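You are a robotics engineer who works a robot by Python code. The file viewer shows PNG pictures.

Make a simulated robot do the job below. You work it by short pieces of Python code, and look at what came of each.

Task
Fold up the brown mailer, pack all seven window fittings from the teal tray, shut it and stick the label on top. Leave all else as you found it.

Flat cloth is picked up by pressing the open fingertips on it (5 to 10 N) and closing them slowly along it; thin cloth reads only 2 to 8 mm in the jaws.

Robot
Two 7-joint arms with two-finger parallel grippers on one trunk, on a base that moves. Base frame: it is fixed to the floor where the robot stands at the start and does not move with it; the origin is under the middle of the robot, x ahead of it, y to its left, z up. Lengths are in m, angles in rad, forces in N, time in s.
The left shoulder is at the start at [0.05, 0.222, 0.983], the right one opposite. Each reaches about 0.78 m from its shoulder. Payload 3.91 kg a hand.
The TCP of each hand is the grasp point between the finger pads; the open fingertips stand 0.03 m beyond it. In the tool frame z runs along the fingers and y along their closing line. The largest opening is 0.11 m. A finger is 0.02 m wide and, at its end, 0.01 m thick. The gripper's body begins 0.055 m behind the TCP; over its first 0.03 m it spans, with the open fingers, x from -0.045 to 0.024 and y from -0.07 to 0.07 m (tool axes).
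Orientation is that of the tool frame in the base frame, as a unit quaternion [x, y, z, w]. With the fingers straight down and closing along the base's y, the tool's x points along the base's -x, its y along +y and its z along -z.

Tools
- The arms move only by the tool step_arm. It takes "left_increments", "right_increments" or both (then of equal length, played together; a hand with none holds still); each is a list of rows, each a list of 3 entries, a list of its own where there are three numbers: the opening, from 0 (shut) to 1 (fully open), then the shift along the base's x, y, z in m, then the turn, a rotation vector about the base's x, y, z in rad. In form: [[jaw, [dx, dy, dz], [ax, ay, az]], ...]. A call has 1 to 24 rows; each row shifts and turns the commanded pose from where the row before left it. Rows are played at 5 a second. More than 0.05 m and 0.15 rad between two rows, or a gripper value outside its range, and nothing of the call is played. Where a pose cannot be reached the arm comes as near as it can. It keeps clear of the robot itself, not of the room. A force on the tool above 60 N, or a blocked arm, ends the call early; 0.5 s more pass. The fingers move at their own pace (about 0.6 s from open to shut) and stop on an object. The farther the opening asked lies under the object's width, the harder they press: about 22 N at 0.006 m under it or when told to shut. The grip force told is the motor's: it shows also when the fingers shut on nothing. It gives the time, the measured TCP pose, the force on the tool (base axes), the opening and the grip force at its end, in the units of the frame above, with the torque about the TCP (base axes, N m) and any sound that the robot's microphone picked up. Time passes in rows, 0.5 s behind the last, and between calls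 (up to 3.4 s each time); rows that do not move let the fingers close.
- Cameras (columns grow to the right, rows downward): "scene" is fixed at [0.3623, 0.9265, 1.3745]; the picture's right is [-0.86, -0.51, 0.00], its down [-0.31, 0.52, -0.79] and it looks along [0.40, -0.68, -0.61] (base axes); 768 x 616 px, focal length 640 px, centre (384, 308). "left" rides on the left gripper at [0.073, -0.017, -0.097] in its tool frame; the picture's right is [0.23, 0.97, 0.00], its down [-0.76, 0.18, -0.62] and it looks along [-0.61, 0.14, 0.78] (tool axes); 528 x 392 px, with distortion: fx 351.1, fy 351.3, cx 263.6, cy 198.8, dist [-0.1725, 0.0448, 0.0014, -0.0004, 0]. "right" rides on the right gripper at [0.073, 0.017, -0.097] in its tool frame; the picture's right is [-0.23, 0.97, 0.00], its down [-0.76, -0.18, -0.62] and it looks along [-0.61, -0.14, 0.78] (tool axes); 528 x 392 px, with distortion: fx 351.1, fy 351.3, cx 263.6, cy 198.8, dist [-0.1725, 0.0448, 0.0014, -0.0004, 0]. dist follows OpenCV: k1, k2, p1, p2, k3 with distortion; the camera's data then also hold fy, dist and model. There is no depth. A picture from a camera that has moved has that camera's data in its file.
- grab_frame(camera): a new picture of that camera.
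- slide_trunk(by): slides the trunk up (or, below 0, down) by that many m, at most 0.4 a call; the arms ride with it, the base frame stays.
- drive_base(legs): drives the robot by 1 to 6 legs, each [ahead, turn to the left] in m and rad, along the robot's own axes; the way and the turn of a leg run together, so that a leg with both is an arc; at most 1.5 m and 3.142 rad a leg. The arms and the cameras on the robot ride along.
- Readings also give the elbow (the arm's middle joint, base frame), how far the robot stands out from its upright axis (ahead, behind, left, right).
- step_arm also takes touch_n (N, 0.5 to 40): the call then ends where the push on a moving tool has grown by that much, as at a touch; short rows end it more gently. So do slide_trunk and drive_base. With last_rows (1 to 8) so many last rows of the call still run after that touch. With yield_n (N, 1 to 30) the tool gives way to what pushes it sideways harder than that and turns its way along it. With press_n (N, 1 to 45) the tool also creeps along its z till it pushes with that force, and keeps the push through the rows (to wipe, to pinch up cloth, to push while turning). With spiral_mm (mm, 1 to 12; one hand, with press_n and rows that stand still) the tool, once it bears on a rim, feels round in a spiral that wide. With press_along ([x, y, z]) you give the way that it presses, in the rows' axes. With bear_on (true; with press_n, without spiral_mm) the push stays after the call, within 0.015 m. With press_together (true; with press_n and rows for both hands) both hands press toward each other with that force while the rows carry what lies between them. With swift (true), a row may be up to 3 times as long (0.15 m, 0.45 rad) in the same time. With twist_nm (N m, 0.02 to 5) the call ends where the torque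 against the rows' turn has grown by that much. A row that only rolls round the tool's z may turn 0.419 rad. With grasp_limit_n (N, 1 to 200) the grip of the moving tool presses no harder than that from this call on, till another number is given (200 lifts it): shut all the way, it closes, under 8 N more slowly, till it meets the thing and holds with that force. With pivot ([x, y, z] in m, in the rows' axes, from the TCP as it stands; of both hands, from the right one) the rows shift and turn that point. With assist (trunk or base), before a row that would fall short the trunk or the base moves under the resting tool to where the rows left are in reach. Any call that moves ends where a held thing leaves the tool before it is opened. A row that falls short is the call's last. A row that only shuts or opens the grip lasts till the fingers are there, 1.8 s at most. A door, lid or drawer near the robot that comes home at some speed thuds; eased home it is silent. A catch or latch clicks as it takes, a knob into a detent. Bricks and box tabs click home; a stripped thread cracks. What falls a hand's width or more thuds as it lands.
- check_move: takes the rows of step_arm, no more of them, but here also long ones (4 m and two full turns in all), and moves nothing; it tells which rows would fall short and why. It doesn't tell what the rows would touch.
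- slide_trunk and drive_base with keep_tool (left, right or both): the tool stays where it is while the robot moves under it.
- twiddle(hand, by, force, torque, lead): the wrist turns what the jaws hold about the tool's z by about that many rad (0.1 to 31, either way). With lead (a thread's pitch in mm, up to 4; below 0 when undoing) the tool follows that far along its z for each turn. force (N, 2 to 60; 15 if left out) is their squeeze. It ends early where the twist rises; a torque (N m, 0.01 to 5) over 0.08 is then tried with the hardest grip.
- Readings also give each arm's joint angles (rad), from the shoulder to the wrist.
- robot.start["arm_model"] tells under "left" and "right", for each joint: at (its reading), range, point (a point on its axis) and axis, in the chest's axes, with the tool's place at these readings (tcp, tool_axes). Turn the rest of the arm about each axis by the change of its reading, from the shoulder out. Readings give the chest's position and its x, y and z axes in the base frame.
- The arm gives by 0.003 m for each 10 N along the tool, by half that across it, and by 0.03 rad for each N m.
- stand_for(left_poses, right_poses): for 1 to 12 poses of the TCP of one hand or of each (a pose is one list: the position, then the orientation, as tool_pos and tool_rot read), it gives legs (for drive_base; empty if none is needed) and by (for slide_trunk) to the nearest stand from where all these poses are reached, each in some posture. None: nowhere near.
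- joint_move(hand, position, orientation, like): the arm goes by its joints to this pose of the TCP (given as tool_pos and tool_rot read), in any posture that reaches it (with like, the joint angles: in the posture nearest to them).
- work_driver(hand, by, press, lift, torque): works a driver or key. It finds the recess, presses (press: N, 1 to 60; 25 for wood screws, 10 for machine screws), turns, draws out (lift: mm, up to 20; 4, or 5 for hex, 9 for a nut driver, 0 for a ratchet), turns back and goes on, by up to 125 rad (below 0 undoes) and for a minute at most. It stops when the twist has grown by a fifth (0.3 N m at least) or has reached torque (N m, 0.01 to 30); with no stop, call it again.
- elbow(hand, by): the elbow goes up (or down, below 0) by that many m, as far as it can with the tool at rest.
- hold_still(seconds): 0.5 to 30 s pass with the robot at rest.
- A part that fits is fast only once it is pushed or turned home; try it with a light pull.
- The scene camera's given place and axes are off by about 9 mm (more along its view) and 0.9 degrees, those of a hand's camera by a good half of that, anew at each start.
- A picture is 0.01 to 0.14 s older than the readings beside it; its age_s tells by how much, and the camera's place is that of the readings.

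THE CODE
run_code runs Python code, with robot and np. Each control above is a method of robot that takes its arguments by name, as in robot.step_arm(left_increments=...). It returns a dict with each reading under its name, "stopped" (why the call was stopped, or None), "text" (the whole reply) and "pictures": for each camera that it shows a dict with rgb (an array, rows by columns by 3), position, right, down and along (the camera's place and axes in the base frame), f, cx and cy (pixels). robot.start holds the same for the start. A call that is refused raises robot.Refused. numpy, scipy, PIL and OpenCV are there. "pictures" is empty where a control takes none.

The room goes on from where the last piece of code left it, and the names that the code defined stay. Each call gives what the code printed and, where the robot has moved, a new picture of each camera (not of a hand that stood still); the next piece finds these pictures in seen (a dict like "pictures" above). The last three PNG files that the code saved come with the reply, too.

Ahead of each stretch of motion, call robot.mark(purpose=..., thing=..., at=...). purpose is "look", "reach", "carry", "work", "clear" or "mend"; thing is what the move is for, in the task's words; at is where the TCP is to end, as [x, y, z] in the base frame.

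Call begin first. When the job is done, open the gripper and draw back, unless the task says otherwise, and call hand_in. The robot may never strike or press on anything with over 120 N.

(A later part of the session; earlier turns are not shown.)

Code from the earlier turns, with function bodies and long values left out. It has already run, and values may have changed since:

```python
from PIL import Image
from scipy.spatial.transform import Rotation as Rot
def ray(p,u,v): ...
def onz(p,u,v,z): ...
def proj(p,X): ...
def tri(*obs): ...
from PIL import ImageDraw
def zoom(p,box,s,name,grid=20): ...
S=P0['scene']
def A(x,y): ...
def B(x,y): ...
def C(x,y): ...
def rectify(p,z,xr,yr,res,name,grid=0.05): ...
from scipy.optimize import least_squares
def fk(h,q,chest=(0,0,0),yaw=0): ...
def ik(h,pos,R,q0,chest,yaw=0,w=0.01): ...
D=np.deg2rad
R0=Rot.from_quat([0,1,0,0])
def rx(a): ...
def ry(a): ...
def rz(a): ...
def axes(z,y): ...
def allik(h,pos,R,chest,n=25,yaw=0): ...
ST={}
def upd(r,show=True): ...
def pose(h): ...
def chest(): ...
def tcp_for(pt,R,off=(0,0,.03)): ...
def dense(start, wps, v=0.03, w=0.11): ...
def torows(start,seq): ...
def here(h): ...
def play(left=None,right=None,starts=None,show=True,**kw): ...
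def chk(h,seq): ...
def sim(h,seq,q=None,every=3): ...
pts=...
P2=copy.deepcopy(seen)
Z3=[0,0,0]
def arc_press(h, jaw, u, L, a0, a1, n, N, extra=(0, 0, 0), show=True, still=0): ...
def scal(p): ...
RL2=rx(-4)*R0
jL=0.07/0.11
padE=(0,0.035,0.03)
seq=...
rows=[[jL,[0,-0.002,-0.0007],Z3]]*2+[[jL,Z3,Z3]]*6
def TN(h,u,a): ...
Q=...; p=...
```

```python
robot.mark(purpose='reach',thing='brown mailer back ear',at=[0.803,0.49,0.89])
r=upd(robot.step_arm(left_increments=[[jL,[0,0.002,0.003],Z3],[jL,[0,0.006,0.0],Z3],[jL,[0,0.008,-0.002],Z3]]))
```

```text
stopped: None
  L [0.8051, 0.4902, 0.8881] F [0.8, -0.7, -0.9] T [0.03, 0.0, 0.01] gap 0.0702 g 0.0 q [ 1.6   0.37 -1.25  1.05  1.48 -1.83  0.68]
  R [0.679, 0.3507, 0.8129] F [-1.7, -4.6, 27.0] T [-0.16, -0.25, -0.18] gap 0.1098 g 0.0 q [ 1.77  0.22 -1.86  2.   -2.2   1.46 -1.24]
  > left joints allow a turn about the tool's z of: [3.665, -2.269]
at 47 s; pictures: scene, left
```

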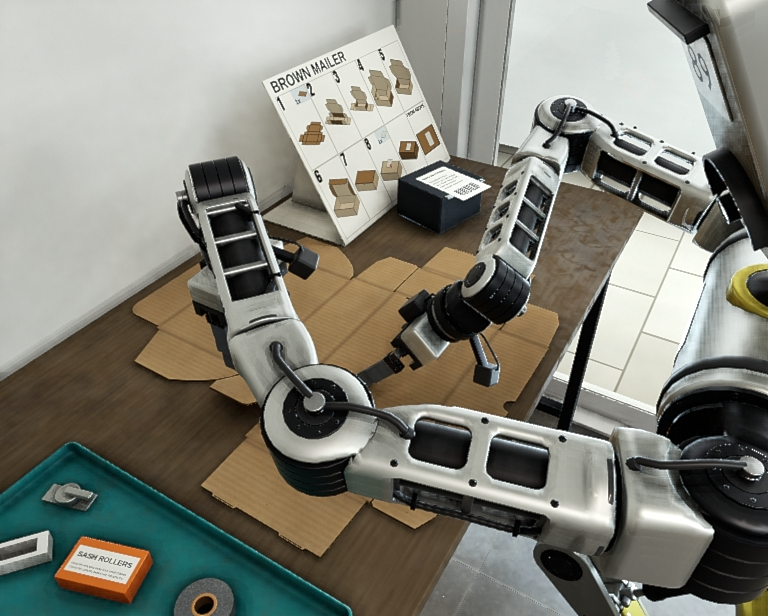

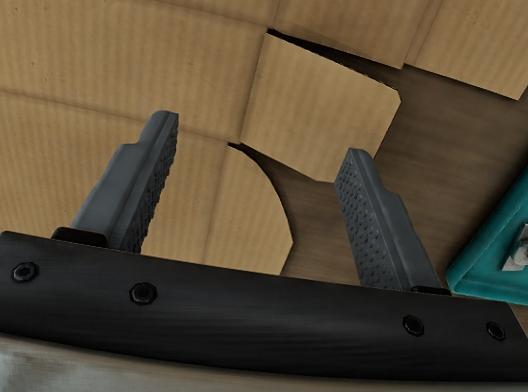

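```python
# panels in flat box coordinates (u ahead, v left); hinge: point, axis so that +angle folds up
HB=0.0895;HW=0.138;ZM=0.7815
def mk():
    P={}
    P['base']=(None,None,None,[(-HB,-HW),(HB,-HW),(HB,HW),(-HB,HW)])
    P['front']=('base',(-HB,0),(0,1,0),[(-HB,-.1345),(-HB-.076,-.1345),(-HB-.076,-.011),(-HB-.066,0),(-HB-.076,.011),(-HB-.076,.1345),(-HB,.1345)])
    P['back']=('base',(HB,0),(0,-1,0),[(HB,-.1345),(HB+.078,-.1345),(HB+.078,.1345),(HB,.1345)])
    l0=HB+.078;l1=l0+.174
    P['lid']=('back',(l0,0),(0,-1,0),[(l0,-.126),(l1,-.126),(l1,.126),(l0,.126)])
    P['tuck']=('lid',(l1,0),(0,-1,0),[(l1,-.122),(l1+.058,-.122),(l1+.069,-.117),(l1+.073,-.106),(l1+.073,.106),(l1+.069,.117),(l1+.058,.122),(l1,.122)])
    for s,n in((1,'L'),(-1,'R')):
        P['earF'+n]=('front',(0,s*.1345),(s,0,0),[(-HB-.002,s*.1345),(-HB-.002,s*.215),(-HB-.005,s*.218),(-HB-.058,s*.218),(-HB-.070,s*.194),(-HB-.074,s*.1345)])
        P['earB'+n]=('back',(0,s*.1345),(s,0,0),[(HB+.003,s*.1345),(HB+.003,s*.215),(HB+.006,s*.218),(HB+.059,s*.218),(HB+.071,s*.194),(HB+.075,s*.1345)])
        P['side'+n]=('base',(0,s*HW),(s,0,0),[(-.0895,s*HW),(-.0895,s*.215),(.0895,s*.215),(.0895,s*HW)])
        P['spine'+n]=('side'+n,(0,s*.215),(s,0,0),[(-.086,s*.215),(-.086,s*.222),(.086,s*.222),(.086,s*.215)])
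        P['inner'+n]=('spine'+n,(0,s*.222),(s,0,0),[(-.086,s*.222),(-.083,s*.297),(-.063,s*.297),(-.062,s*.300),(-.032,s*.300),(-.031,s*.297),(.031,s*.297),(.032,s*.3),(.062,s*.3),(.063,s*.297),(.083,s*.297),(.086,s*.222)])
        P['dust'+n]=('lid',(0,s*.126),(s,0,0),[(l0+.002,s*.126),(l0+.005,s*.138),(l0+.018,s*.158),(l0+.045,s*.178),(l0+.076,s*.195),(l0+.144,s*.195),(l1-.007,s*.126)])
    return P
PAN=mk()
BX={'x':0.678,'y':0.3485,'yaw':-1.5};ANG={k:0. for k in PAN}
def frames(ang=None,bx=None):
    ang=ang or ANG;bx=bx or BX;T={}
    M=np.eye(4);M[:3,:3]=rz(bx['yaw']).as_matrix();M[:3,3]=[bx['x'],bx['y'],ZM];T['base']=M
    for k,(par,pt,ax,poly) in PAN.items():
        if par is None: continue
        R=Rot.from_rotvec(np.array(ax)*D(ang[k])).as_matrix();p=np.array([*pt,0]);M=np.eye(4);M[:3,:3]=R;M[:3,3]=p-R@p;T[k]=T[par]@M
    return T
def W(k,u,v,w=0,ang=None,bx=None): return (frames(ang,bx)[k]@np.array([u,v,w,1]))[:3]
def polys(ang=None,bx=None,w=0.0):
    T=frames(ang,bx);return {k:(T[k]@np.array([[*q,w,1] for q in PAN[k][3]]).T).T[:,:3] for k in PAN}
def cam(p): return p if 'dist' in p else scal(p)
def overlay(p,name,s=2,box=None,ang=None,bx=None,only=None,w=0.0015):
    p=cam(p);im=Image.fromarray(p['rgb']);box=box or (0,0,im.width,im.height);im=im.crop(box);im=im.resize((im.width*s,im.height*s),Image.BICUBIC);d=ImageDraw.Draw(im)
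    for k,X in polys(ang,bx,w).items():
        if only and k not in only: continue
        for a,b in zip(X,np.roll(X,-1,0)):
            L=a+np.linspace(0,1,12)[:,None]*(b-a);c=L-np.array(p['position']);dep=c@p['along'];ok=(dep>0.02)&(np.hypot(c@p['right'],c@p['down'])<1.3*dep)
            if ok.sum()>1: d.line([tuple((q-box[:2]+.5)*s) for q in proj(p,L[ok])],fill=(0,255,255),width=1)
    im.save(name)
def fit(obs,free,show=True):
    # obs: (picture,panel,(u,v[,w]),(px,py))
    x0=[BX[k] if k in BX else ANG[k] for k in free]
    def f(x):
        a=dict(ANG);b=dict(BX)
        for k,v in zip(free,x): (b if k in BX else a)[k]=v
        T=frames(a,b)
        return np.concatenate([proj(cam(p),(T[k]@np.array([uv[0],uv[1],uv[2] if len(uv)>2 else .0015,1]))[:3])[0]-px for p,k,uv,px in obs])
    s=least_squares(f,x0,x_scale=[0.01 if k in('x','y') else 1 for k in free])
    for k,v in zip(free,s.x): (BX if k in BX else ANG)[k]=float(v)
    if show: print(dict(zip(free,s.x.round(4))),'res',s.fun.round(1))
fit([(seen['left'],'earBL',(HB+.003,.215),(397,90))],['earBL'])
overlay(seen['left'],'a.png');overlay(seen['scene'],'b.png',3,(110,220,570,570))
```

```text
{'earBL': np.float64(37.019)} res [1.6 5.5]
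at 47 s; pictures: a.png, b.png
```

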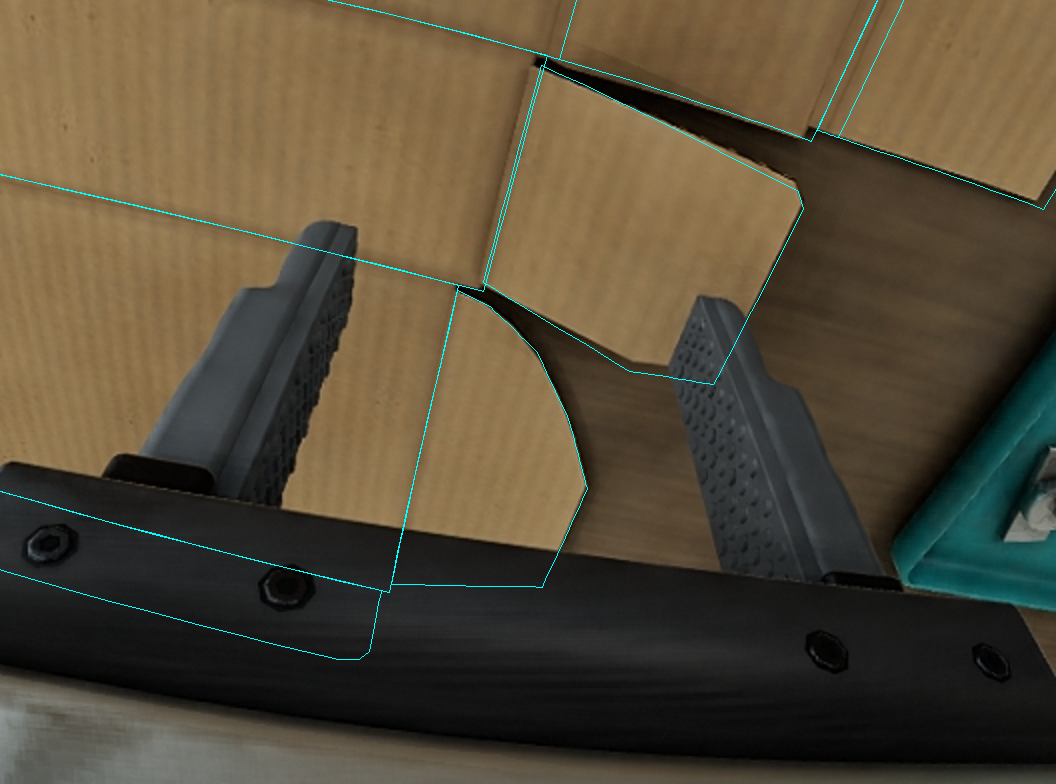

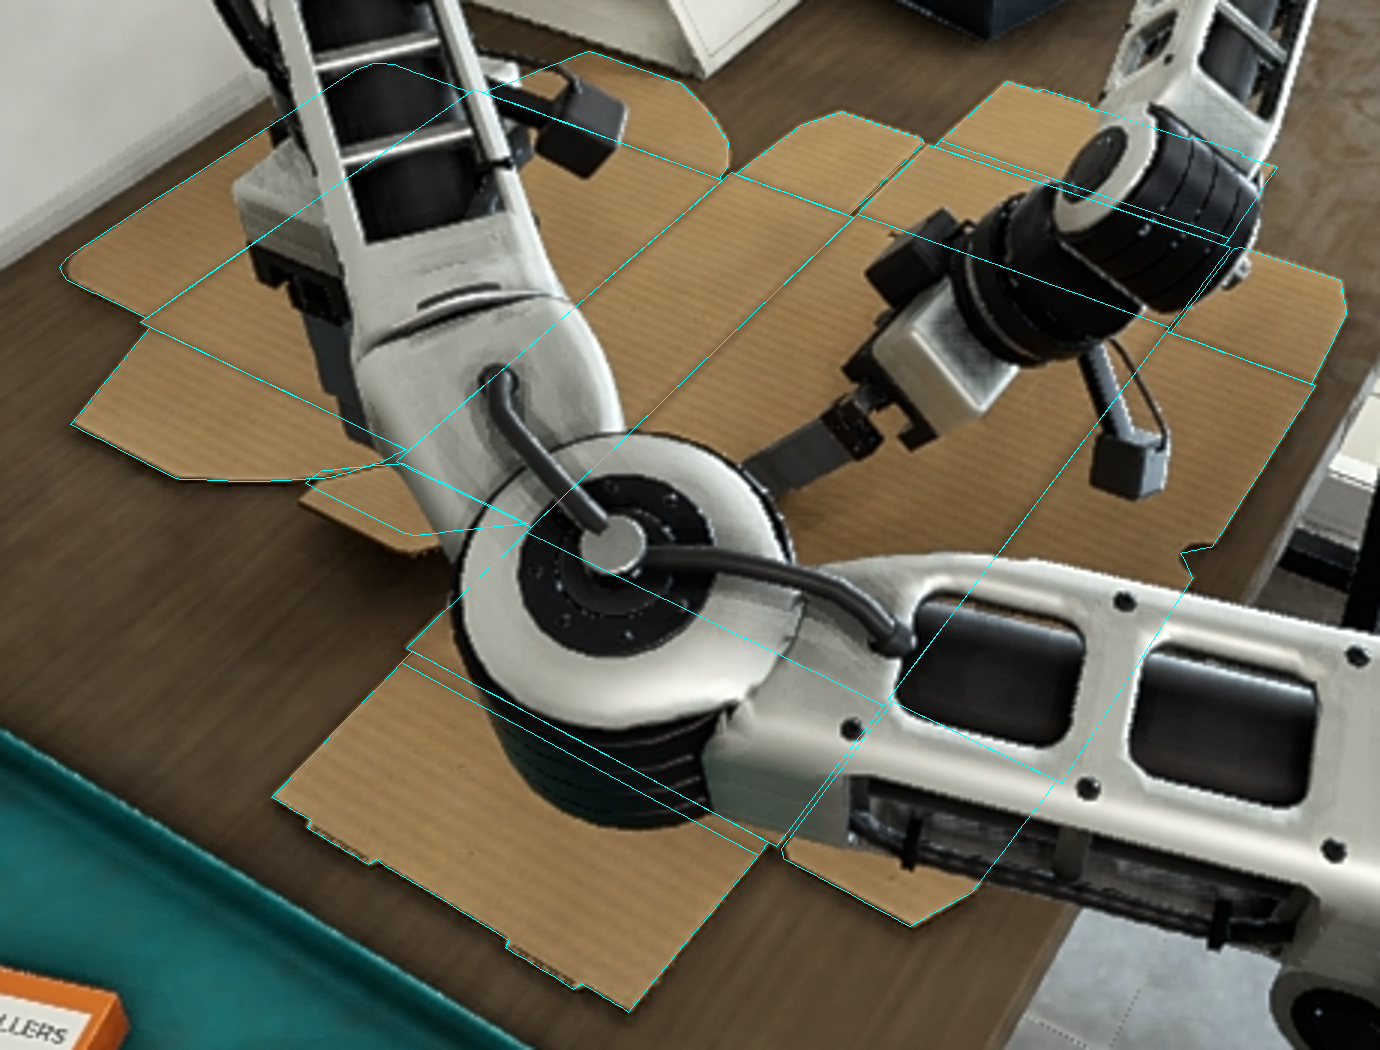

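```python
fit([(seen['scene'],'earBL',(HB+.059,.218),(209.5,387.2))],['earBL'])
from matplotlib.path import Path as MPath
```

```text
{'earBL': np.float64(31.1596)} res [-0.2 -0.1]
Traceback (most recent call last):
  File "code32", line 3, in <module>
    from matplotlib.path import Path as MPath
ModuleNotFoundError: No module named 'matplotlib'
at 47 s; pictures: none, as the robot has not moved
```

```python
def boxpts(x,y,z,st=0.005):
    g=[np.linspace(a,b,max(2,int(np.ceil((b-a)/st))+1)) for a,b in(x,y,z)]
    P=np.array(np.meshgrid(*g,indexing='ij')).reshape(3,-1).T
    m=np.zeros(len(P),bool)
    for i,(a,b) in enumerate((x,y,z)): m|=np.isclose(P[:,i],a)|np.isclose(P[:,i],b)
    return P[m]
_sp=np.random.default_rng(1).normal(size=(300,3));_sp/=np.linalg.norm(_sp,axis=1)[:,None]
_an=np.linspace(0,2*np.pi,20,endpoint=False)
def handparts(h,gap):
    s=-1 if h=='left' else 1;g=gap/2;P={}
    for sg,n in((1,'f+'),(-1,'f-')):
        a=np.vstack([boxpts((-.01,.01),(g,g+.01),(0.003,.03),.004),boxpts((-.0115,.0115),(g,g+.016),(-.055,.003))]);a[:,1]*=sg;P[n]=a
    P['body']=np.vstack([boxpts((-.024,.024),(-.066,.066),(-.115,-.055),.008),boxpts((-.046,-.024),(-.022,.022),(-.122,-.072),.008)])
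    P['wrist']=np.vstack([np.array([[.037*np.cos(a),.037*np.sin(a),z] for a in _an for z in np.linspace(-.165,-.115,6)]),_sp*.047+[0,0,-.19]])
    P['cam']=np.vstack([boxpts((.064,.102),(s*.019-.018,s*.019+.018),(-.127,-.089),.008),np.linspace([.035,s*.008,-.145],[.075,s*.018,-.115],8)])
    return P
def pdist(X,T,poly):
    L=(X-T[:3,3])@T[:3,:3];pl=np.array(poly);a=pl;b=np.roll(pl,-1,0);q=L[:,None,:2]
    t=np.clip(((q-a)*(b-a)).sum(-1)/((b-a)**2).sum(-1),0,1);d=np.linalg.norm(q-(a+t[...,None]*(b-a)),axis=-1).min(1)
    cr=((a[:,1]>q[...,1])!=(b[:,1]>q[...,1]))&(q[...,0]<(b[:,0]-a[:,0])*(q[...,1]-a[:,1])/(b[:,1]-a[:,1]+1e-12)+a[:,0])
    d[cr.sum(1)%2==1]=0
    return np.hypot(d,L[:,2])-0.0015
def bdist(X,lo,hi): return np.linalg.norm(np.maximum(np.maximum(np.array(lo)-X,X-np.array(hi)),0),axis=1)
OBST={'table':([.488,-.3,.74],[1.115,.98,.78]),'tray':([.535,.676,.78],[.95,.935,.803]),'items':([.56,.71,.78],[.92,.92,.815]),'card':([.905,-.29,.78],[1.1,.137,1.06]),'disp':([.72,-.15,.78],[.89,.015,.86]),'wall':([1.125,-1,0],[1.2,2,2])}
from scipy.spatial import cKDTree
def world(h,p,Q,jaw): return {k:Q.apply(v)+p for k,v in handparts(h,jaw*.11).items()}
def clear(h,p,Q,jaw,ang=None,other=None,lim=0.012,skip=(),q=None):
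    Wp=world(h,p,Q,jaw);T=frames(ang);out=[]
    if q is not None:
        pts=fk(h,q,*chest())[2];Wp['arm']=np.vstack([pts[3]+(pts[5]-pts[3])*t+_sp[:60]*.043 for t in np.linspace(0,1,12)])
    for k,X in Wp.items():
        for n in PAN:
            if n in skip and k[0]=='f': continue
            d=pdist(X,T[n],PAN[n][3]).min()
            if d<lim: out.append('%s/%s %.0f'%(k,n,d*1000))
        for n,(lo,hi) in OBST.items():
            d=bdist(X,lo,hi).min()
            if d<lim: out.append('%s/%s %.0f'%(k,n,d*1000))
        if other is not None:
            d=other.query(X)[0].min()
            if d<lim+.015: out.append('%s/OTHER %.0f'%(k,d*1000))
    return out
def tree(h,p=None,Q=None,jaw=None):
    if p is None: p,Q,jaw=here(h)
    return cKDTree(np.vstack(list(world(h,p,Q,jaw).values())))
def withang(**k): a=dict(ANG);a.update(k);return a
def earpose(th,ph,be,l=0.062,rr=0.05):
    a=withang(back=th,earBL=ph);T=frames(a)['earBL'];er,el,n=T[:3,0],T[:3,1],T[:3,2]
    return (T@np.array([HB+rr,.1345+l,0,1]))[:3],axes(-(np.cos(D(be))*el+np.sin(D(be))*er),-n),a
def earpath(th): return np.interp(th,[0,15,86],[42,42,0]),np.interp(th,[0,85],[0,55])
oth=tree('right');q=np.array(ST['left_joint angles']);c,yaw=chest()
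for th in list(range(0,129,16)):
    ph,be=earpath(th);p,Q,a=earpose(th,ph,be);q,e,er=ik('left',p,Q,q,c,yaw)
    print(th,p.round(3),q.round(2),round(e,3),clear('left',p,Q,.045,a,oth,skip=('earBL',),q=q))
print('R at 128',clear('right',*here('right'),a,q=np.array(ST['right_joint angles']),skip=('base',)))
```

```text
0 [0.822 0.525 0.823] [ 1.23  0.55 -0.89  0.9   1.85 -1.56  0.26] 0.0 []
16 [0.809 0.526 0.835] [ 1.21  0.6  -0.87  1.03  1.85 -1.55  0.12] 0.0 []
32 [0.797 0.533 0.836] [ 1.16  0.62 -0.81  1.02  1.91 -1.6  -0.17] 0.0 []
48 [0.788 0.537 0.835] [ 1.16  0.61 -0.79  0.99  1.92 -1.68 -0.49] 0.0 []
64 [0.782 0.541 0.833] [ 1.19  0.6  -0.82  1.    1.86 -1.73 -0.78] 0.0 []
80 [0.778 0.542 0.831] [ 1.2   0.63 -0.85  1.13  1.75 -1.71 -1.  ] 0.0 []
96 [0.767 0.543 0.831] [ 1.11  0.76 -0.81  1.42  1.66 -1.54 -1.08] 0.0 ['body/dustL 12']
112 [0.754 0.543 0.828] [ 0.95  0.9  -0.75  1.7   1.56 -1.29 -1.12] 0.0 ['body/dustL 12']
128 [0.742 0.543 0.821] [ 0.77  1.03 -0.7   1.91  1.44 -0.98 -1.17] 0.0 ['f-/sideL 6', 'f-/table 9', 'body/dustL 12', 'cam/tray 6']
R at 128 ['f+/table 4', 'f-/table 4', 'body/lid 7', 'arm/lid 4', 'arm/tuck -1', 'arm/dustR 8']
at 47 s; pictures: none, as the robot has not moved
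```

```python
def earpath(th): return np.interp(th,[0,15,86],[42,42,0]),np.interp(th,[0,88,128],[0,55,59])
RR=0.052
p1,Q1,a=earpose(0,42,0,rr=0.04)
edge=W('earBL',HB+.036,.218)
pe=tcp_for(edge-Q1.apply([0,0,0.010]),Q1)
seq=dense(here('left'),[(pe+[0,0.004,0.012],Q1,0.34,6),(pe,Q1,0.27,1),(tcp_for(edge+Q1.apply([0,0,0.015])+[0,0,0.002],Q1),Q1,0.2,2),(earpose(0,42,0,rr=0.045)[0],Q1,0.045,3)])
for s in seq[:9]: print(clear('left',*s,lim=0.005),end=' ')
robot.mark(purpose='reach',thing='brown mailer back ear',at=[float(x) for x in seq[-1][0]])
r=play(seq+[seq[-1]])
robot.mark(purpose='work',thing='fold up the back wall by its ear',at=[0.742,0.543,0.823])
seq=[(*earpose(th,*earpath(th),rr=np.interp(th,[0,48],[0.045,RR]))[:2],0.045) for th in np.arange(4,49,4)]
r=play(seq+[seq[-1]]*2)
ANG.update(back=48,earBL=earpath(48)[0])
```

```text
[] [] [] [] [] [] [] [] [] stopped: None
  L [0.817, 0.5255, 0.823] F [0.5, -0.3, -0.5] T [0.06, -0.03, -0.01] gap 0.005 g 0.4 q [ 1.22  0.58 -0.92  0.96  1.88 -1.53  0.27]
  R [0.679, 0.3507, 0.8129] F [-2.4, -4.9, 26.5] T [-0.12, -0.28, -0.16] gap 0.1098 g 0.1 q [ 1.77  0.22 -1.86  2.   -2.21  1.46 -1.24]
  > left joints allow a turn about the tool's z of: [3.142, -2.793]
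stopped: None
  L [0.7915, 0.5382, 0.8338] F [6.5, -0.9, -6.0] T [0.18, 0.01, 0.66] gap 0.011 g 21.9 q [ 1.15  0.62 -0.79  1.01  1.92 -1.64 -0.46]
  R [0.6789, 0.351, 0.8121] F [-5.0, -2.0, 24.0] T [-0.15, -0.17, -0.02] gap 0.1098 g 0.1 q [ 1.77  0.22 -1.86  2.   -2.2   1.45 -1.24]
  > left joints allow a turn about the tool's z of: [2.443, -3.665]
at 52 s; pictures: scene, left
```

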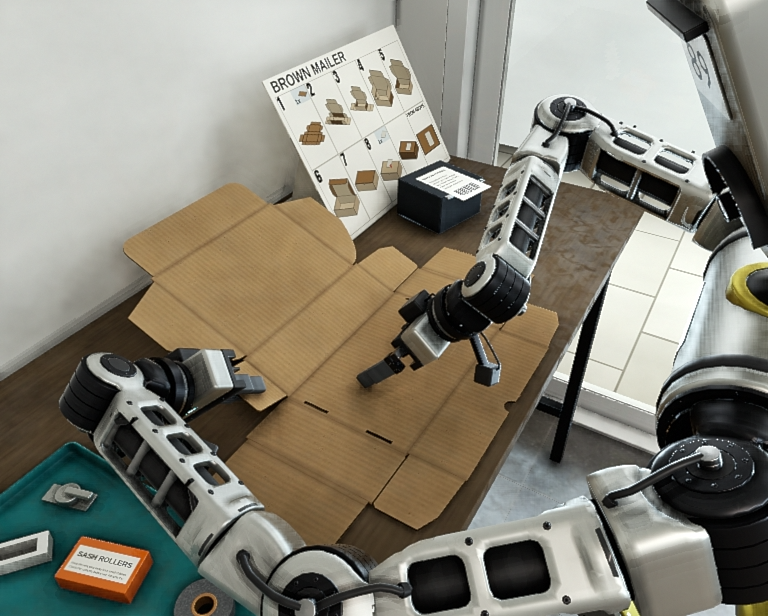

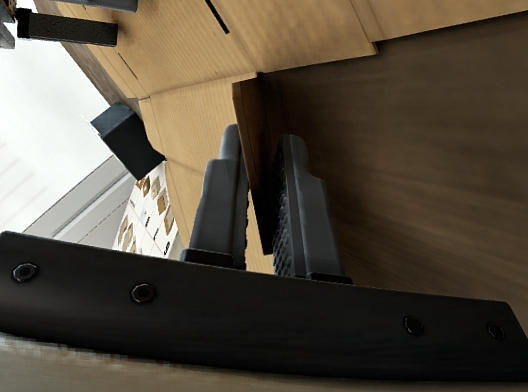

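```python
l0=HB+.078;l1=l0+.174
sc=seen['scene']
fit([(sc,'dustL',(l0+.144,.195),(129,320)),(sc,'lid',(l1,.126),(154,277)),(sc,'lid',(l0,-.126),(355,262)),(sc,'earBL',(HB+.004,.217),(259,410)),(sc,'earBR',(HB+.059,-.218),(395,246))],['back','lid','earBL'])
overlay(sc,'b.png',3,(110,160,570,500));overlay(seen['left'],'a.png')
```

```text
{'back': np.float64(27.6633), 'lid': np.float64(-8.4036), 'earBL': np.float64(34.0789)} res [-2.1 -2.3 -2.7  1.8 -0.5  0.7  0.6  0.5 -1.3 -1.6]
at 52 s; pictures: b.png, a.png
```

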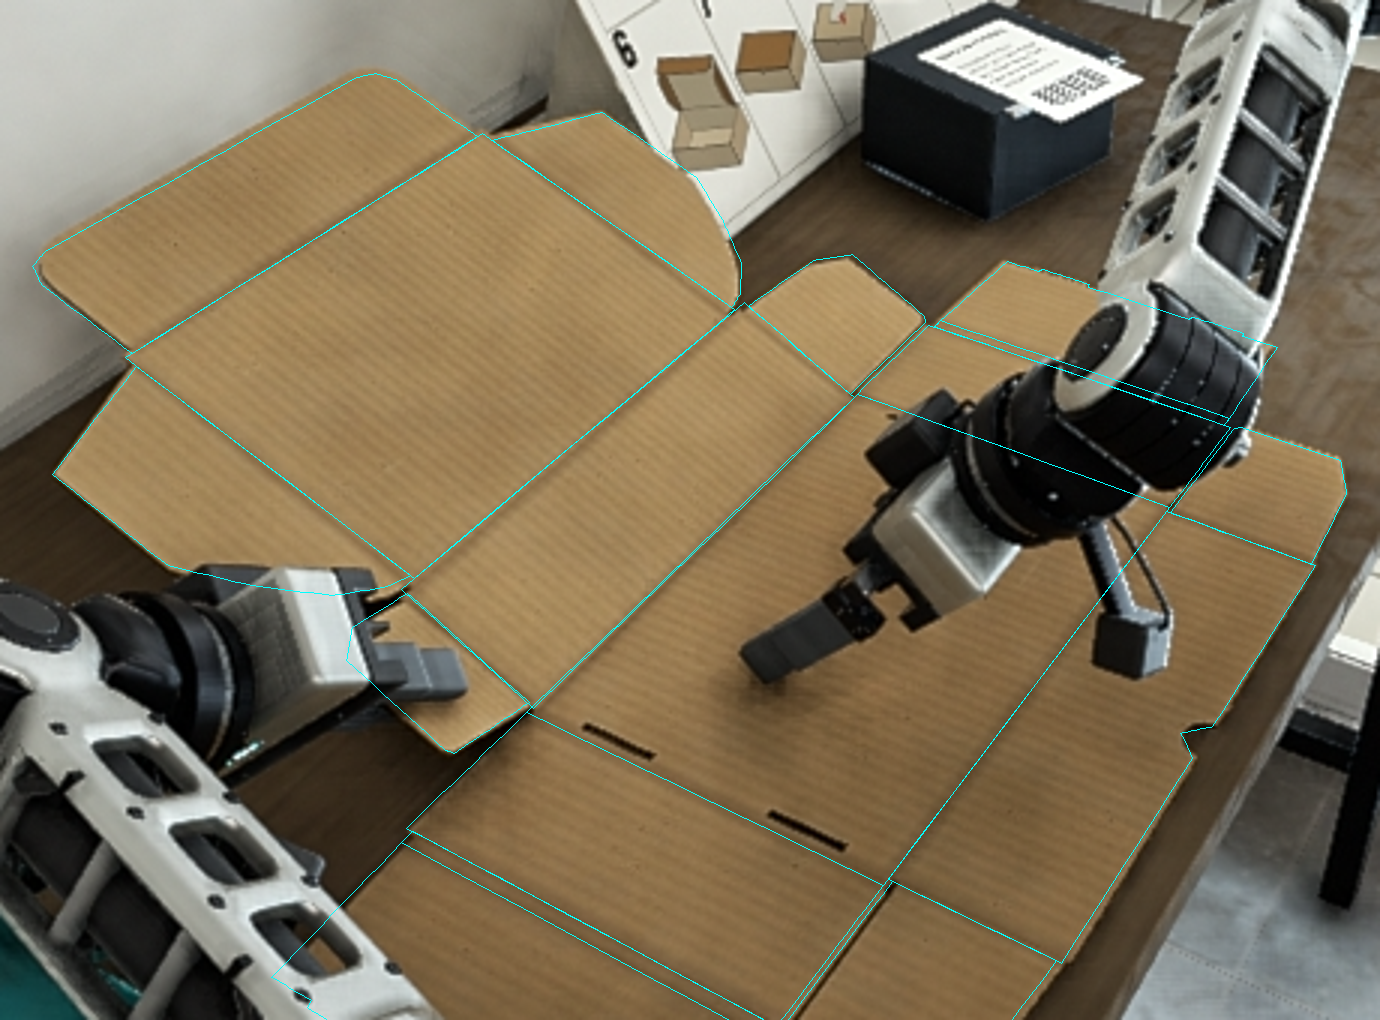

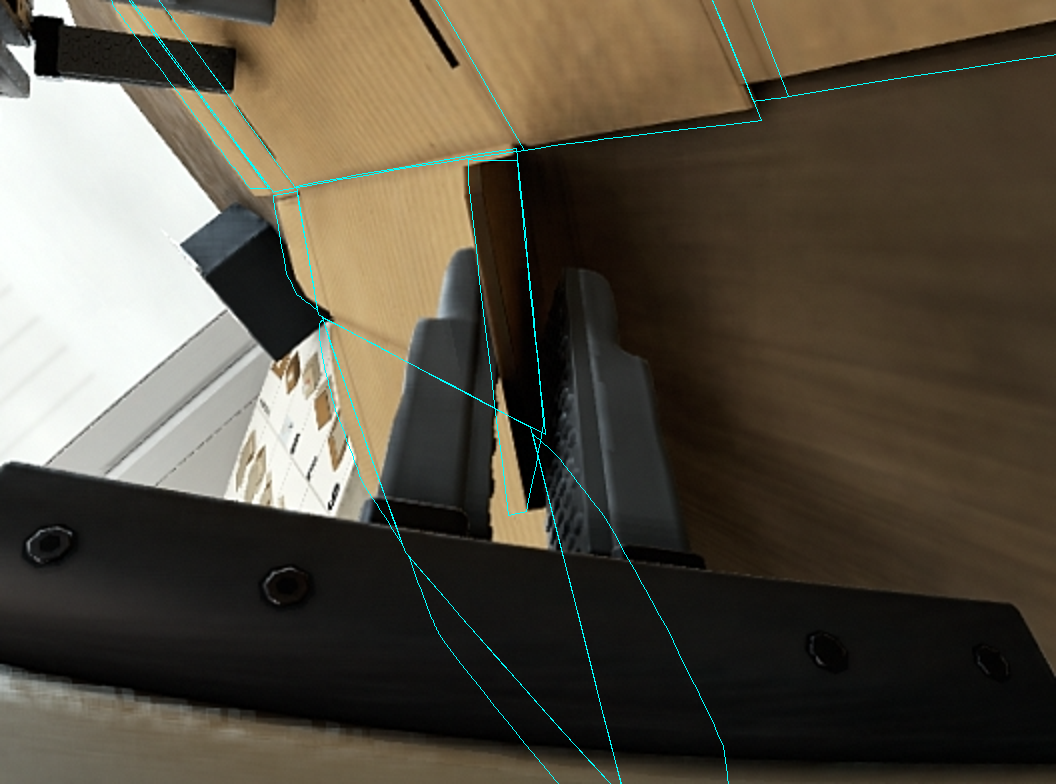

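```python
GE=0.008
def earpose2(th,ph,be,l=0.016,rr=0.060,g=GE):
    a=withang(back=th,earBL=ph,lid=np.interp(th,[30,128],[-8,5]));T=frames(a)['earBL'];er,el,n=T[:3,0],T[:3,1],T[:3,2]
    Q=axes(-(np.cos(D(be))*el+np.sin(D(be))*er),-n)
    return tcp_for((T@np.array([HB+rr,.1345+l,-.0015,1]))[:3],Q,(-0.01,g/2,0.03)),Q,a
def earpath2(th): return np.interp(th,[11,20,72,104],[38,36,0,-15]),np.interp(th,[11,80],[10,42])
q=np.array(ST['left_joint angles'])
for th in [11,20,32,48,64,80,96,112,128]:
    ph,be=earpath2(th);p,Q,a=earpose2(th,ph,be);q,e,er=ik('left',p,Q,q,c,yaw)
    print(th,p.round(3),q.round(2),round(e,3),clear('left',p,Q,GE/.11,a,oth,skip=('earBL','back'),q=q))
p,Q=pose('left');T=frames()['earBL'];X=(p+Q.apply([-0.01,0.0055,0.03])-T[:3,3])@T[:3,:3];print('now r,l,w',X-[HB,.1345,0])
```

```text
11 [0.82  0.515 0.823] [ 1.23  0.5  -0.88  0.82  1.88 -1.61  0.06] 0.0 []
20 [0.816 0.516 0.829] [ 1.21  0.54 -0.85  0.9   1.89 -1.59 -0.03] 0.0 []
32 [0.811 0.521 0.834] [ 1.18  0.54 -0.8   0.88  1.93 -1.62 -0.26] 0.0 []
48 [0.804 0.524 0.84 ] [ 1.19  0.52 -0.76  0.82  1.96 -1.71 -0.6 ] 0.0 []
64 [0.796 0.526 0.846] [ 1.22  0.5  -0.77  0.8   1.92 -1.78 -0.93] 0.0 []
80 [0.785 0.525 0.853] [ 1.22  0.55 -0.78  0.96  1.85 -1.77 -1.14] 0.0 ['body/dustL 6']
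96 [0.771 0.525 0.854] [ 1.14  0.64 -0.74  1.2   1.82 -1.68 -1.33] 0.0 ['body/dustL 8']
112 [0.753 0.525 0.852] [ 1.02  0.75 -0.67  1.47  1.77 -1.52 -1.45] 0.0 ['body/dustL 9']
128 [0.735 0.526 0.844] [ 0.83  0.88 -0.59  1.74  1.69 -1.28 -1.56] 0.0 ['body/dustL 10']
now r,l,w [ 0.0415  0.0371 -0.0023]
at 52 s; pictures: none, as the robot has not moved
```

```python
robot.mark(purpose='mend',thing='deeper hold on the back ear',at=[0.82,0.515,0.823])
pa,Qa,_=earpose2(12,36,18,l=0.036,rr=0.043);pb,Qb,_=earpose2(11,38,10)
seq=dense(here('left'),[(pa,Qa,GE/.11,6),(pb,Qb,GE/.11,5)])
r=play(seq)
robot.mark(purpose='work',thing='fold up the back wall by its ear',at=[0.735,0.526,0.844])
seq=[(*earpose2(th,*earpath2(th))[:2],GE/.11) for th in np.arange(15,65,4.5)]
r=play(seq+[seq[-1]]*2)
```

```text
stopped: None
  L [0.8175, 0.518, 0.8266] F [-3.6, 9.9, 1.0] T [0.31, 0.11, 0.0] gap 0.0091 g 5.3 q [ 1.25  0.51 -0.91  0.82  1.92 -1.62  0.05]
  R [0.6804, 0.3501, 0.8117] F [0.6, -5.2, 26.1] T [-0.1, -0.36, -0.36] gap 0.1098 g 0.0 q [ 1.77  0.22 -1.86  2.   -2.2   1.46 -1.23]
  > left joints allow a turn about the tool's z of: [2.967, -2.967]
stopped: None
  L [0.7991, 0.5291, 0.8392] F [4.7, 11.0, -11.1] T [0.62, -0.15, 0.7] gap 0.0121 g 14.6 q [ 1.24  0.51 -0.82  0.78  1.94 -1.76 -0.94]
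  R [0.6809, 0.3479, 0.8099] F [-0.9, -9.0, 26.6] T [-0.1, -0.31, -0.67] gap 0.1099 g 0.1 q [ 1.78  0.22 -1.86  2.   -2.2   1.47 -1.23]
  > left joints allow a turn about the tool's z of: [2.094, -4.014]
at 58 s; pictures: scene, right, left
```

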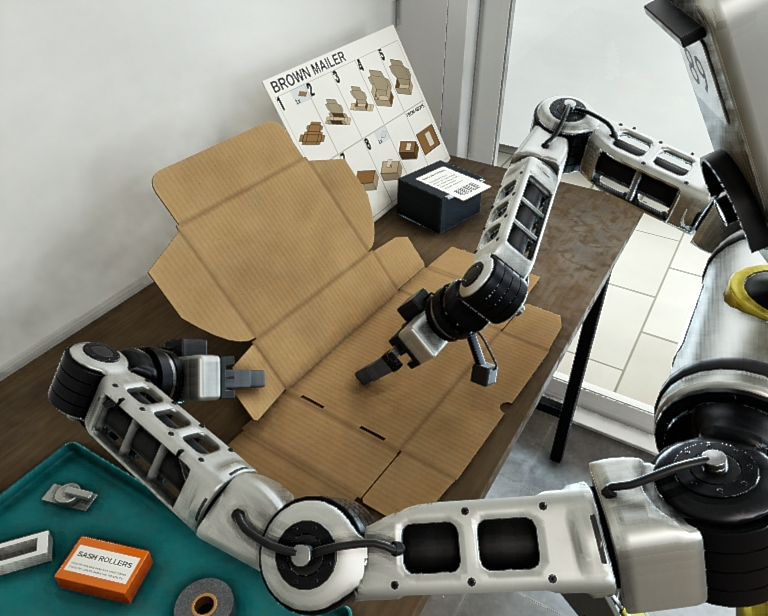

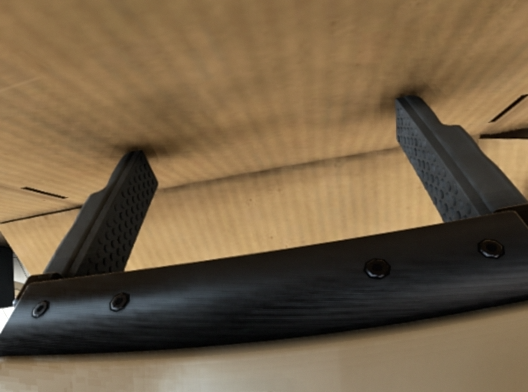

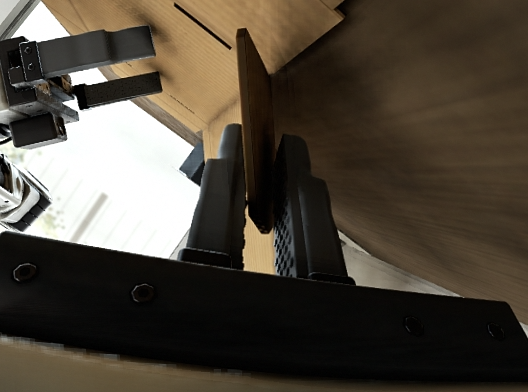

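```python
sc=seen['scene'];print(r['text'])
zoom(sc,(130,110,580,530),3,'a.png',20)
```

```text
time_s: 58.5
left_tool_pos: [0.7991, 0.5291, 0.8392]
left_tool_rot: [0.518, 0.715, -0.434, 0.18]
left_ft_force: [4.7, 11.0, -11.1]
left_mean force: [5.92, 11.67, -12.55]
left_wrist_torque: [0.62, -0.15, 0.7]
left_finger_gap: 0.0121
left_grasp_force: 14.6
left_joint angles: [1.239, 0.508, -0.824, 0.782, 1.943, -1.763, -0.944]
left_elbow: [0.5514, 0.6992, 0.908]
right_tool_pos: [0.6809, 0.3479, 0.8099]
right_tool_rot: [0.013, 0.935, -0.004, 0.355]
right_ft_force: [-0.9, -9.0, 26.6]
right_mean force: [-1.24, -9.43, 26.45]
right_still pressing with: 26
right_wrist_torque: [-0.1, -0.31, -0.67]
right_finger_gap: 0.1099
right_grasp_force: 0.1
right_joint angles: [1.775, 0.216, -1.857, 1.998, -2.197, 1.47, -1.229]
right_elbow: [0.5815, 0.0759, 1.0378]
left joints allow a turn about the tool's z of: [2.094, -4.014]
trunk travel left (down, up): [-0.226, 0.256]
robot x, y, heading: [0.2426, 0.3446, -0.009]
stands out: [0.638, 0.293, 0.425, 0.329]
chest position: [0.2416, 0.347, 0.9831]
chest axes: [[1.0, -0.0063, 0.0005], [0.0063, 1.0, -0.0005], [-0.0005, 0.0005, 1.0]]
at 58 s; pictures: a.png
```

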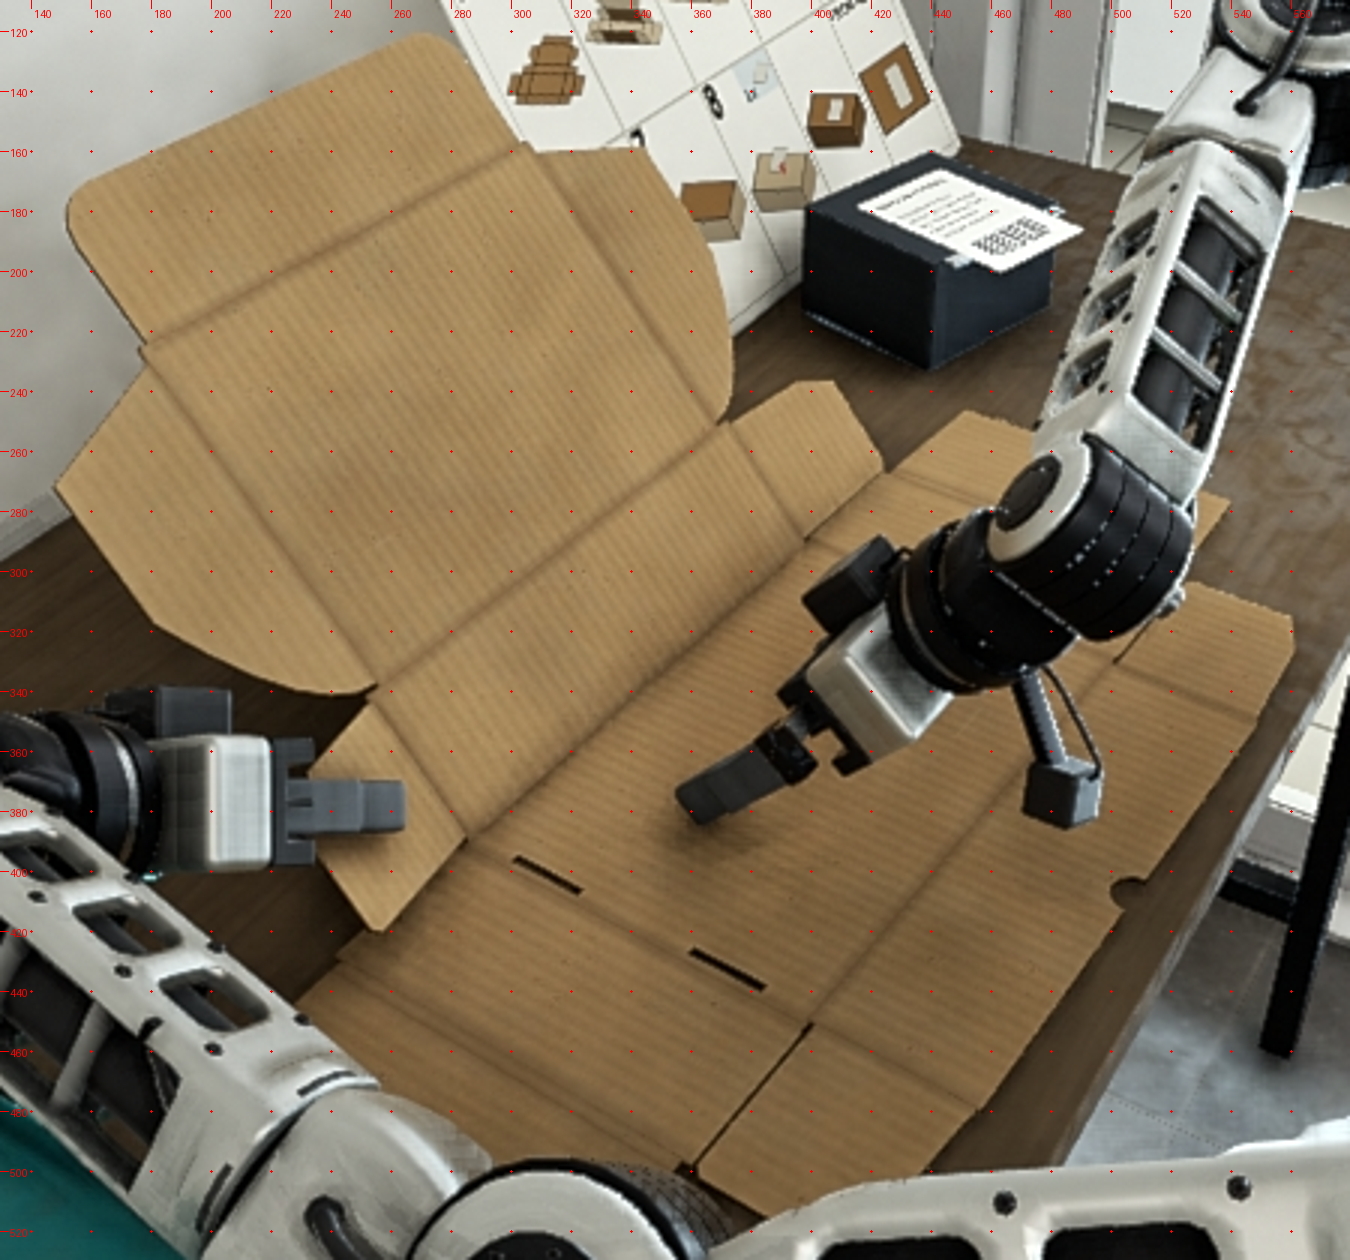

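```python
BX.update(z=0.,roll=0.,pitch=0.)
def frames(ang=None,bx=None):
    ang=ang or ANG;bx=bx or BX;T={}
    M=np.eye(4);M[:3,:3]=(rz(bx['yaw'])*ry(bx['pitch'])*rx(bx['roll'])).as_matrix();M[:3,3]=[bx['x'],bx['y'],ZM+bx['z']];T['base']=M
    for k,(par,pt,ax,poly) in PAN.items():
        if par is None: continue
        R=Rot.from_rotvec(np.array(ax)*D(ang[k])).as_matrix();p=np.array([*pt,0]);M=np.eye(4);M[:3,:3]=R;M[:3,3]=p-R@p;T[k]=T[par]@M
    return T
def Zm(box,s): return lambda x,y:(box[0]+x/s-.5,box[1]+y/s-.5)
# slot ends in box coordinates, from the first picture
b0=dict(x=0.678,y=0.3485,yaw=-0.5,z=0,roll=0,pitch=0);T0=np.linalg.inv(frames({k:0 for k in PAN},b0)['base'])
FEAT={k:(T0@np.r_[onz(scal(S),*a,0.783),1])[:2] for k,a in pts.items() if isinstance(pts,dict)} if isinstance(pts,dict) else None
if FEAT is None:
    FEAT={k:(T0@np.r_[onz(scal(S),*a,0.783),1])[:2] for k,a in {'slotBL1':A(554,532),'slotBL2':A(625,563),'slotFL1':A(741,618),'slotFL2':A(817,652),'slotBR1':A(853,219),'slotBR2':A(917,240),'slotFR1':A(1018,277),'slotFR2':A(1085,299),'base FL':A(868,686),'base FR':A(1137,312),'FL top':A(1045,767),'FR top':A(1283,360),'Rinner F':A(1237,148),'Rinner B':A(966,66)}.items()}
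print(FEAT)
z=Zm((130,110),3)
obs=[(sc,'base',FEAT['slotBL1'],z(515,858)),(sc,'base',FEAT['slotBL2'],z(581,891)),(sc,'base',FEAT['slotFL1'],z(692,951)),(sc,'base',FEAT['slotFL2'],z(765,989)),(sc,'base',FEAT['base FL'],z(812,1024)),(sc,'front',FEAT['FL top'],z(980,1110)),(sc,'front',FEAT['FR top'],z(1259,718)),(sc,'innerR',FEAT['Rinner F'],z(1229,499)),(sc,'innerR',FEAT['Rinner B'],z(966,410)),
(sc,'dustL',(l0+.144,.195),z(55,487)),(sc,'dustL',(l0+.076,.195),z(155,624)),(sc,'lid',(l1,.126),z(140,351)),(sc,'lid',(l1,-.126),z(525,141)),(sc,'lid',(l0,-.126),z(722,420)),(sc,'lid',(l0,.126),z(378,686)),(sc,'earBL',(HB+.004,.217),z(378,932)),(sc,'earBR',(HB+.059,-.218),z(834,381))]
fit(obs,['x','y','yaw','back','lid','earBL']);fit(obs,['x','y','yaw','z','roll','pitch','back','lid','earBL'])
p,Q=pose('left');T=frames()['earBL'];X=(p+Q.apply([-0.01,0.006,0.03])-T[:3,3])@T[:3,:3];print('now r,l,w',X-[HB,.1345,0])
print([W('base',u,v)[2].round(4) for u in(-HB,HB) for v in(-HW,HW)])
```

```text
{'slotBL1': array([0.0654, 0.1308]), 'slotBL2': array([0.0289, 0.13  ]), 'slotFL1': array([-0.0292,  0.1306]), 'slotFL2': array([-0.0649,  0.1301]), 'slotBR1': array([ 0.0665, -0.1311]), 'slotBR2': array([ 0.0294, -0.1323]), 'slotFR1': array([-0.0285, -0.1312]), 'slotFR2': array([-0.0645, -0.1323]), 'base FL': array([-0.0909,  0.1347]), 'base FR': array([-0.0905, -0.1361]), 'FL top': array([-0.1672,  0.1343]), 'FR top': array([-0.1642, -0.1383]), 'Rinner F': array([-0.0819, -0.2964]), 'Rinner B': array([ 0.0839, -0.2956])}
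{'x': np.float64(0.6808), 'y': np.float64(0.345), 'yaw': np.float64(-3.8621), 'back': np.float64(50.6482), 'lid': np.float64(-3.2308), 'earBL': np.float64(22.2408)} res [ 0.  -0.2  0.4 -0.1 -0.  -0.4 -0.3 -0.7 -0.  -0.5  0.5  0.4 -0.2 -0.6
  0.6  1.1 -0.5  0.6 -1.5 -0.8 -0.5 -0.1 -0.3 -0.5  0.4 -0.  -0.8  2.
  1.6 -0.4  0.3  0.7  0.1  0.1]
{'x': np.float64(0.6817), 'y': np.float64(0.3433), 'yaw': np.float64(-3.9536), 'z': np.float64(-0.0015), 'roll': np.float64(-0.3266), 'pitch': np.float64(-0.3243), 'back': np.float64(49.7636), 'lid': np.float64(-2.3488), 'earBL': np.float64(21.9657)} res [ 0.3 -0.4  0.6 -0.2 -0.  -0.3 -0.4 -0.6 -0.2 -0.2 -0.   0.8 -0.5 -0.5
  0.7  0.7 -0.2 -0.3 -1.2 -0.2 -0.2  0.3 -0.  -0.1  0.5 -0.3 -1.   1.7
  1.6 -0.2  0.2  0.5  0.  -0.5]
now r,l,w [0.0494 0.0328 0.0026]
[np.float64(0.7803), np.float64(0.7788), np.float64(0.7813), np.float64(0.7798)]
at 58 s; pictures: none, as the robot has not moved
```

```python
a=Image.fromarray(seen['right']['rgb']).crop((360,60,480,180)).resize((600,600),Image.BICUBIC);b=Image.fromarray(seen['right']['rgb']).crop((80,110,200,230)).resize((600,600),Image.BICUBIC)
a2=Image.fromarray(P2['right']['rgb']).crop((360,60,480,180)).resize((600,600),Image.BICUBIC);b2=Image.fromarray(P2['right']['rgb']).crop((80,110,200,230)).resize((600,600),Image.BICUBIC)
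im=Image.new('RGB',(1200,1200));im.paste(b,(0,0));im.paste(a,(600,0));im.paste(b2,(0,600));im.paste(a2,(600,600));im.point(lambda v:min(255,int(v*1.5))).save('a.png')
zoom(seen['left'],(0,0,200,160),6,'b.png',0)
p,Q=pose('right');print([ (p+Q.apply([.01,s*.06,.03])).round(4) for s in(1,-1)])
```

```text
[array([0.695 , 0.4076, 0.7809]), array([0.6917, 0.2876, 0.7807])]
at 58 s; pictures: a.png, b.png
```

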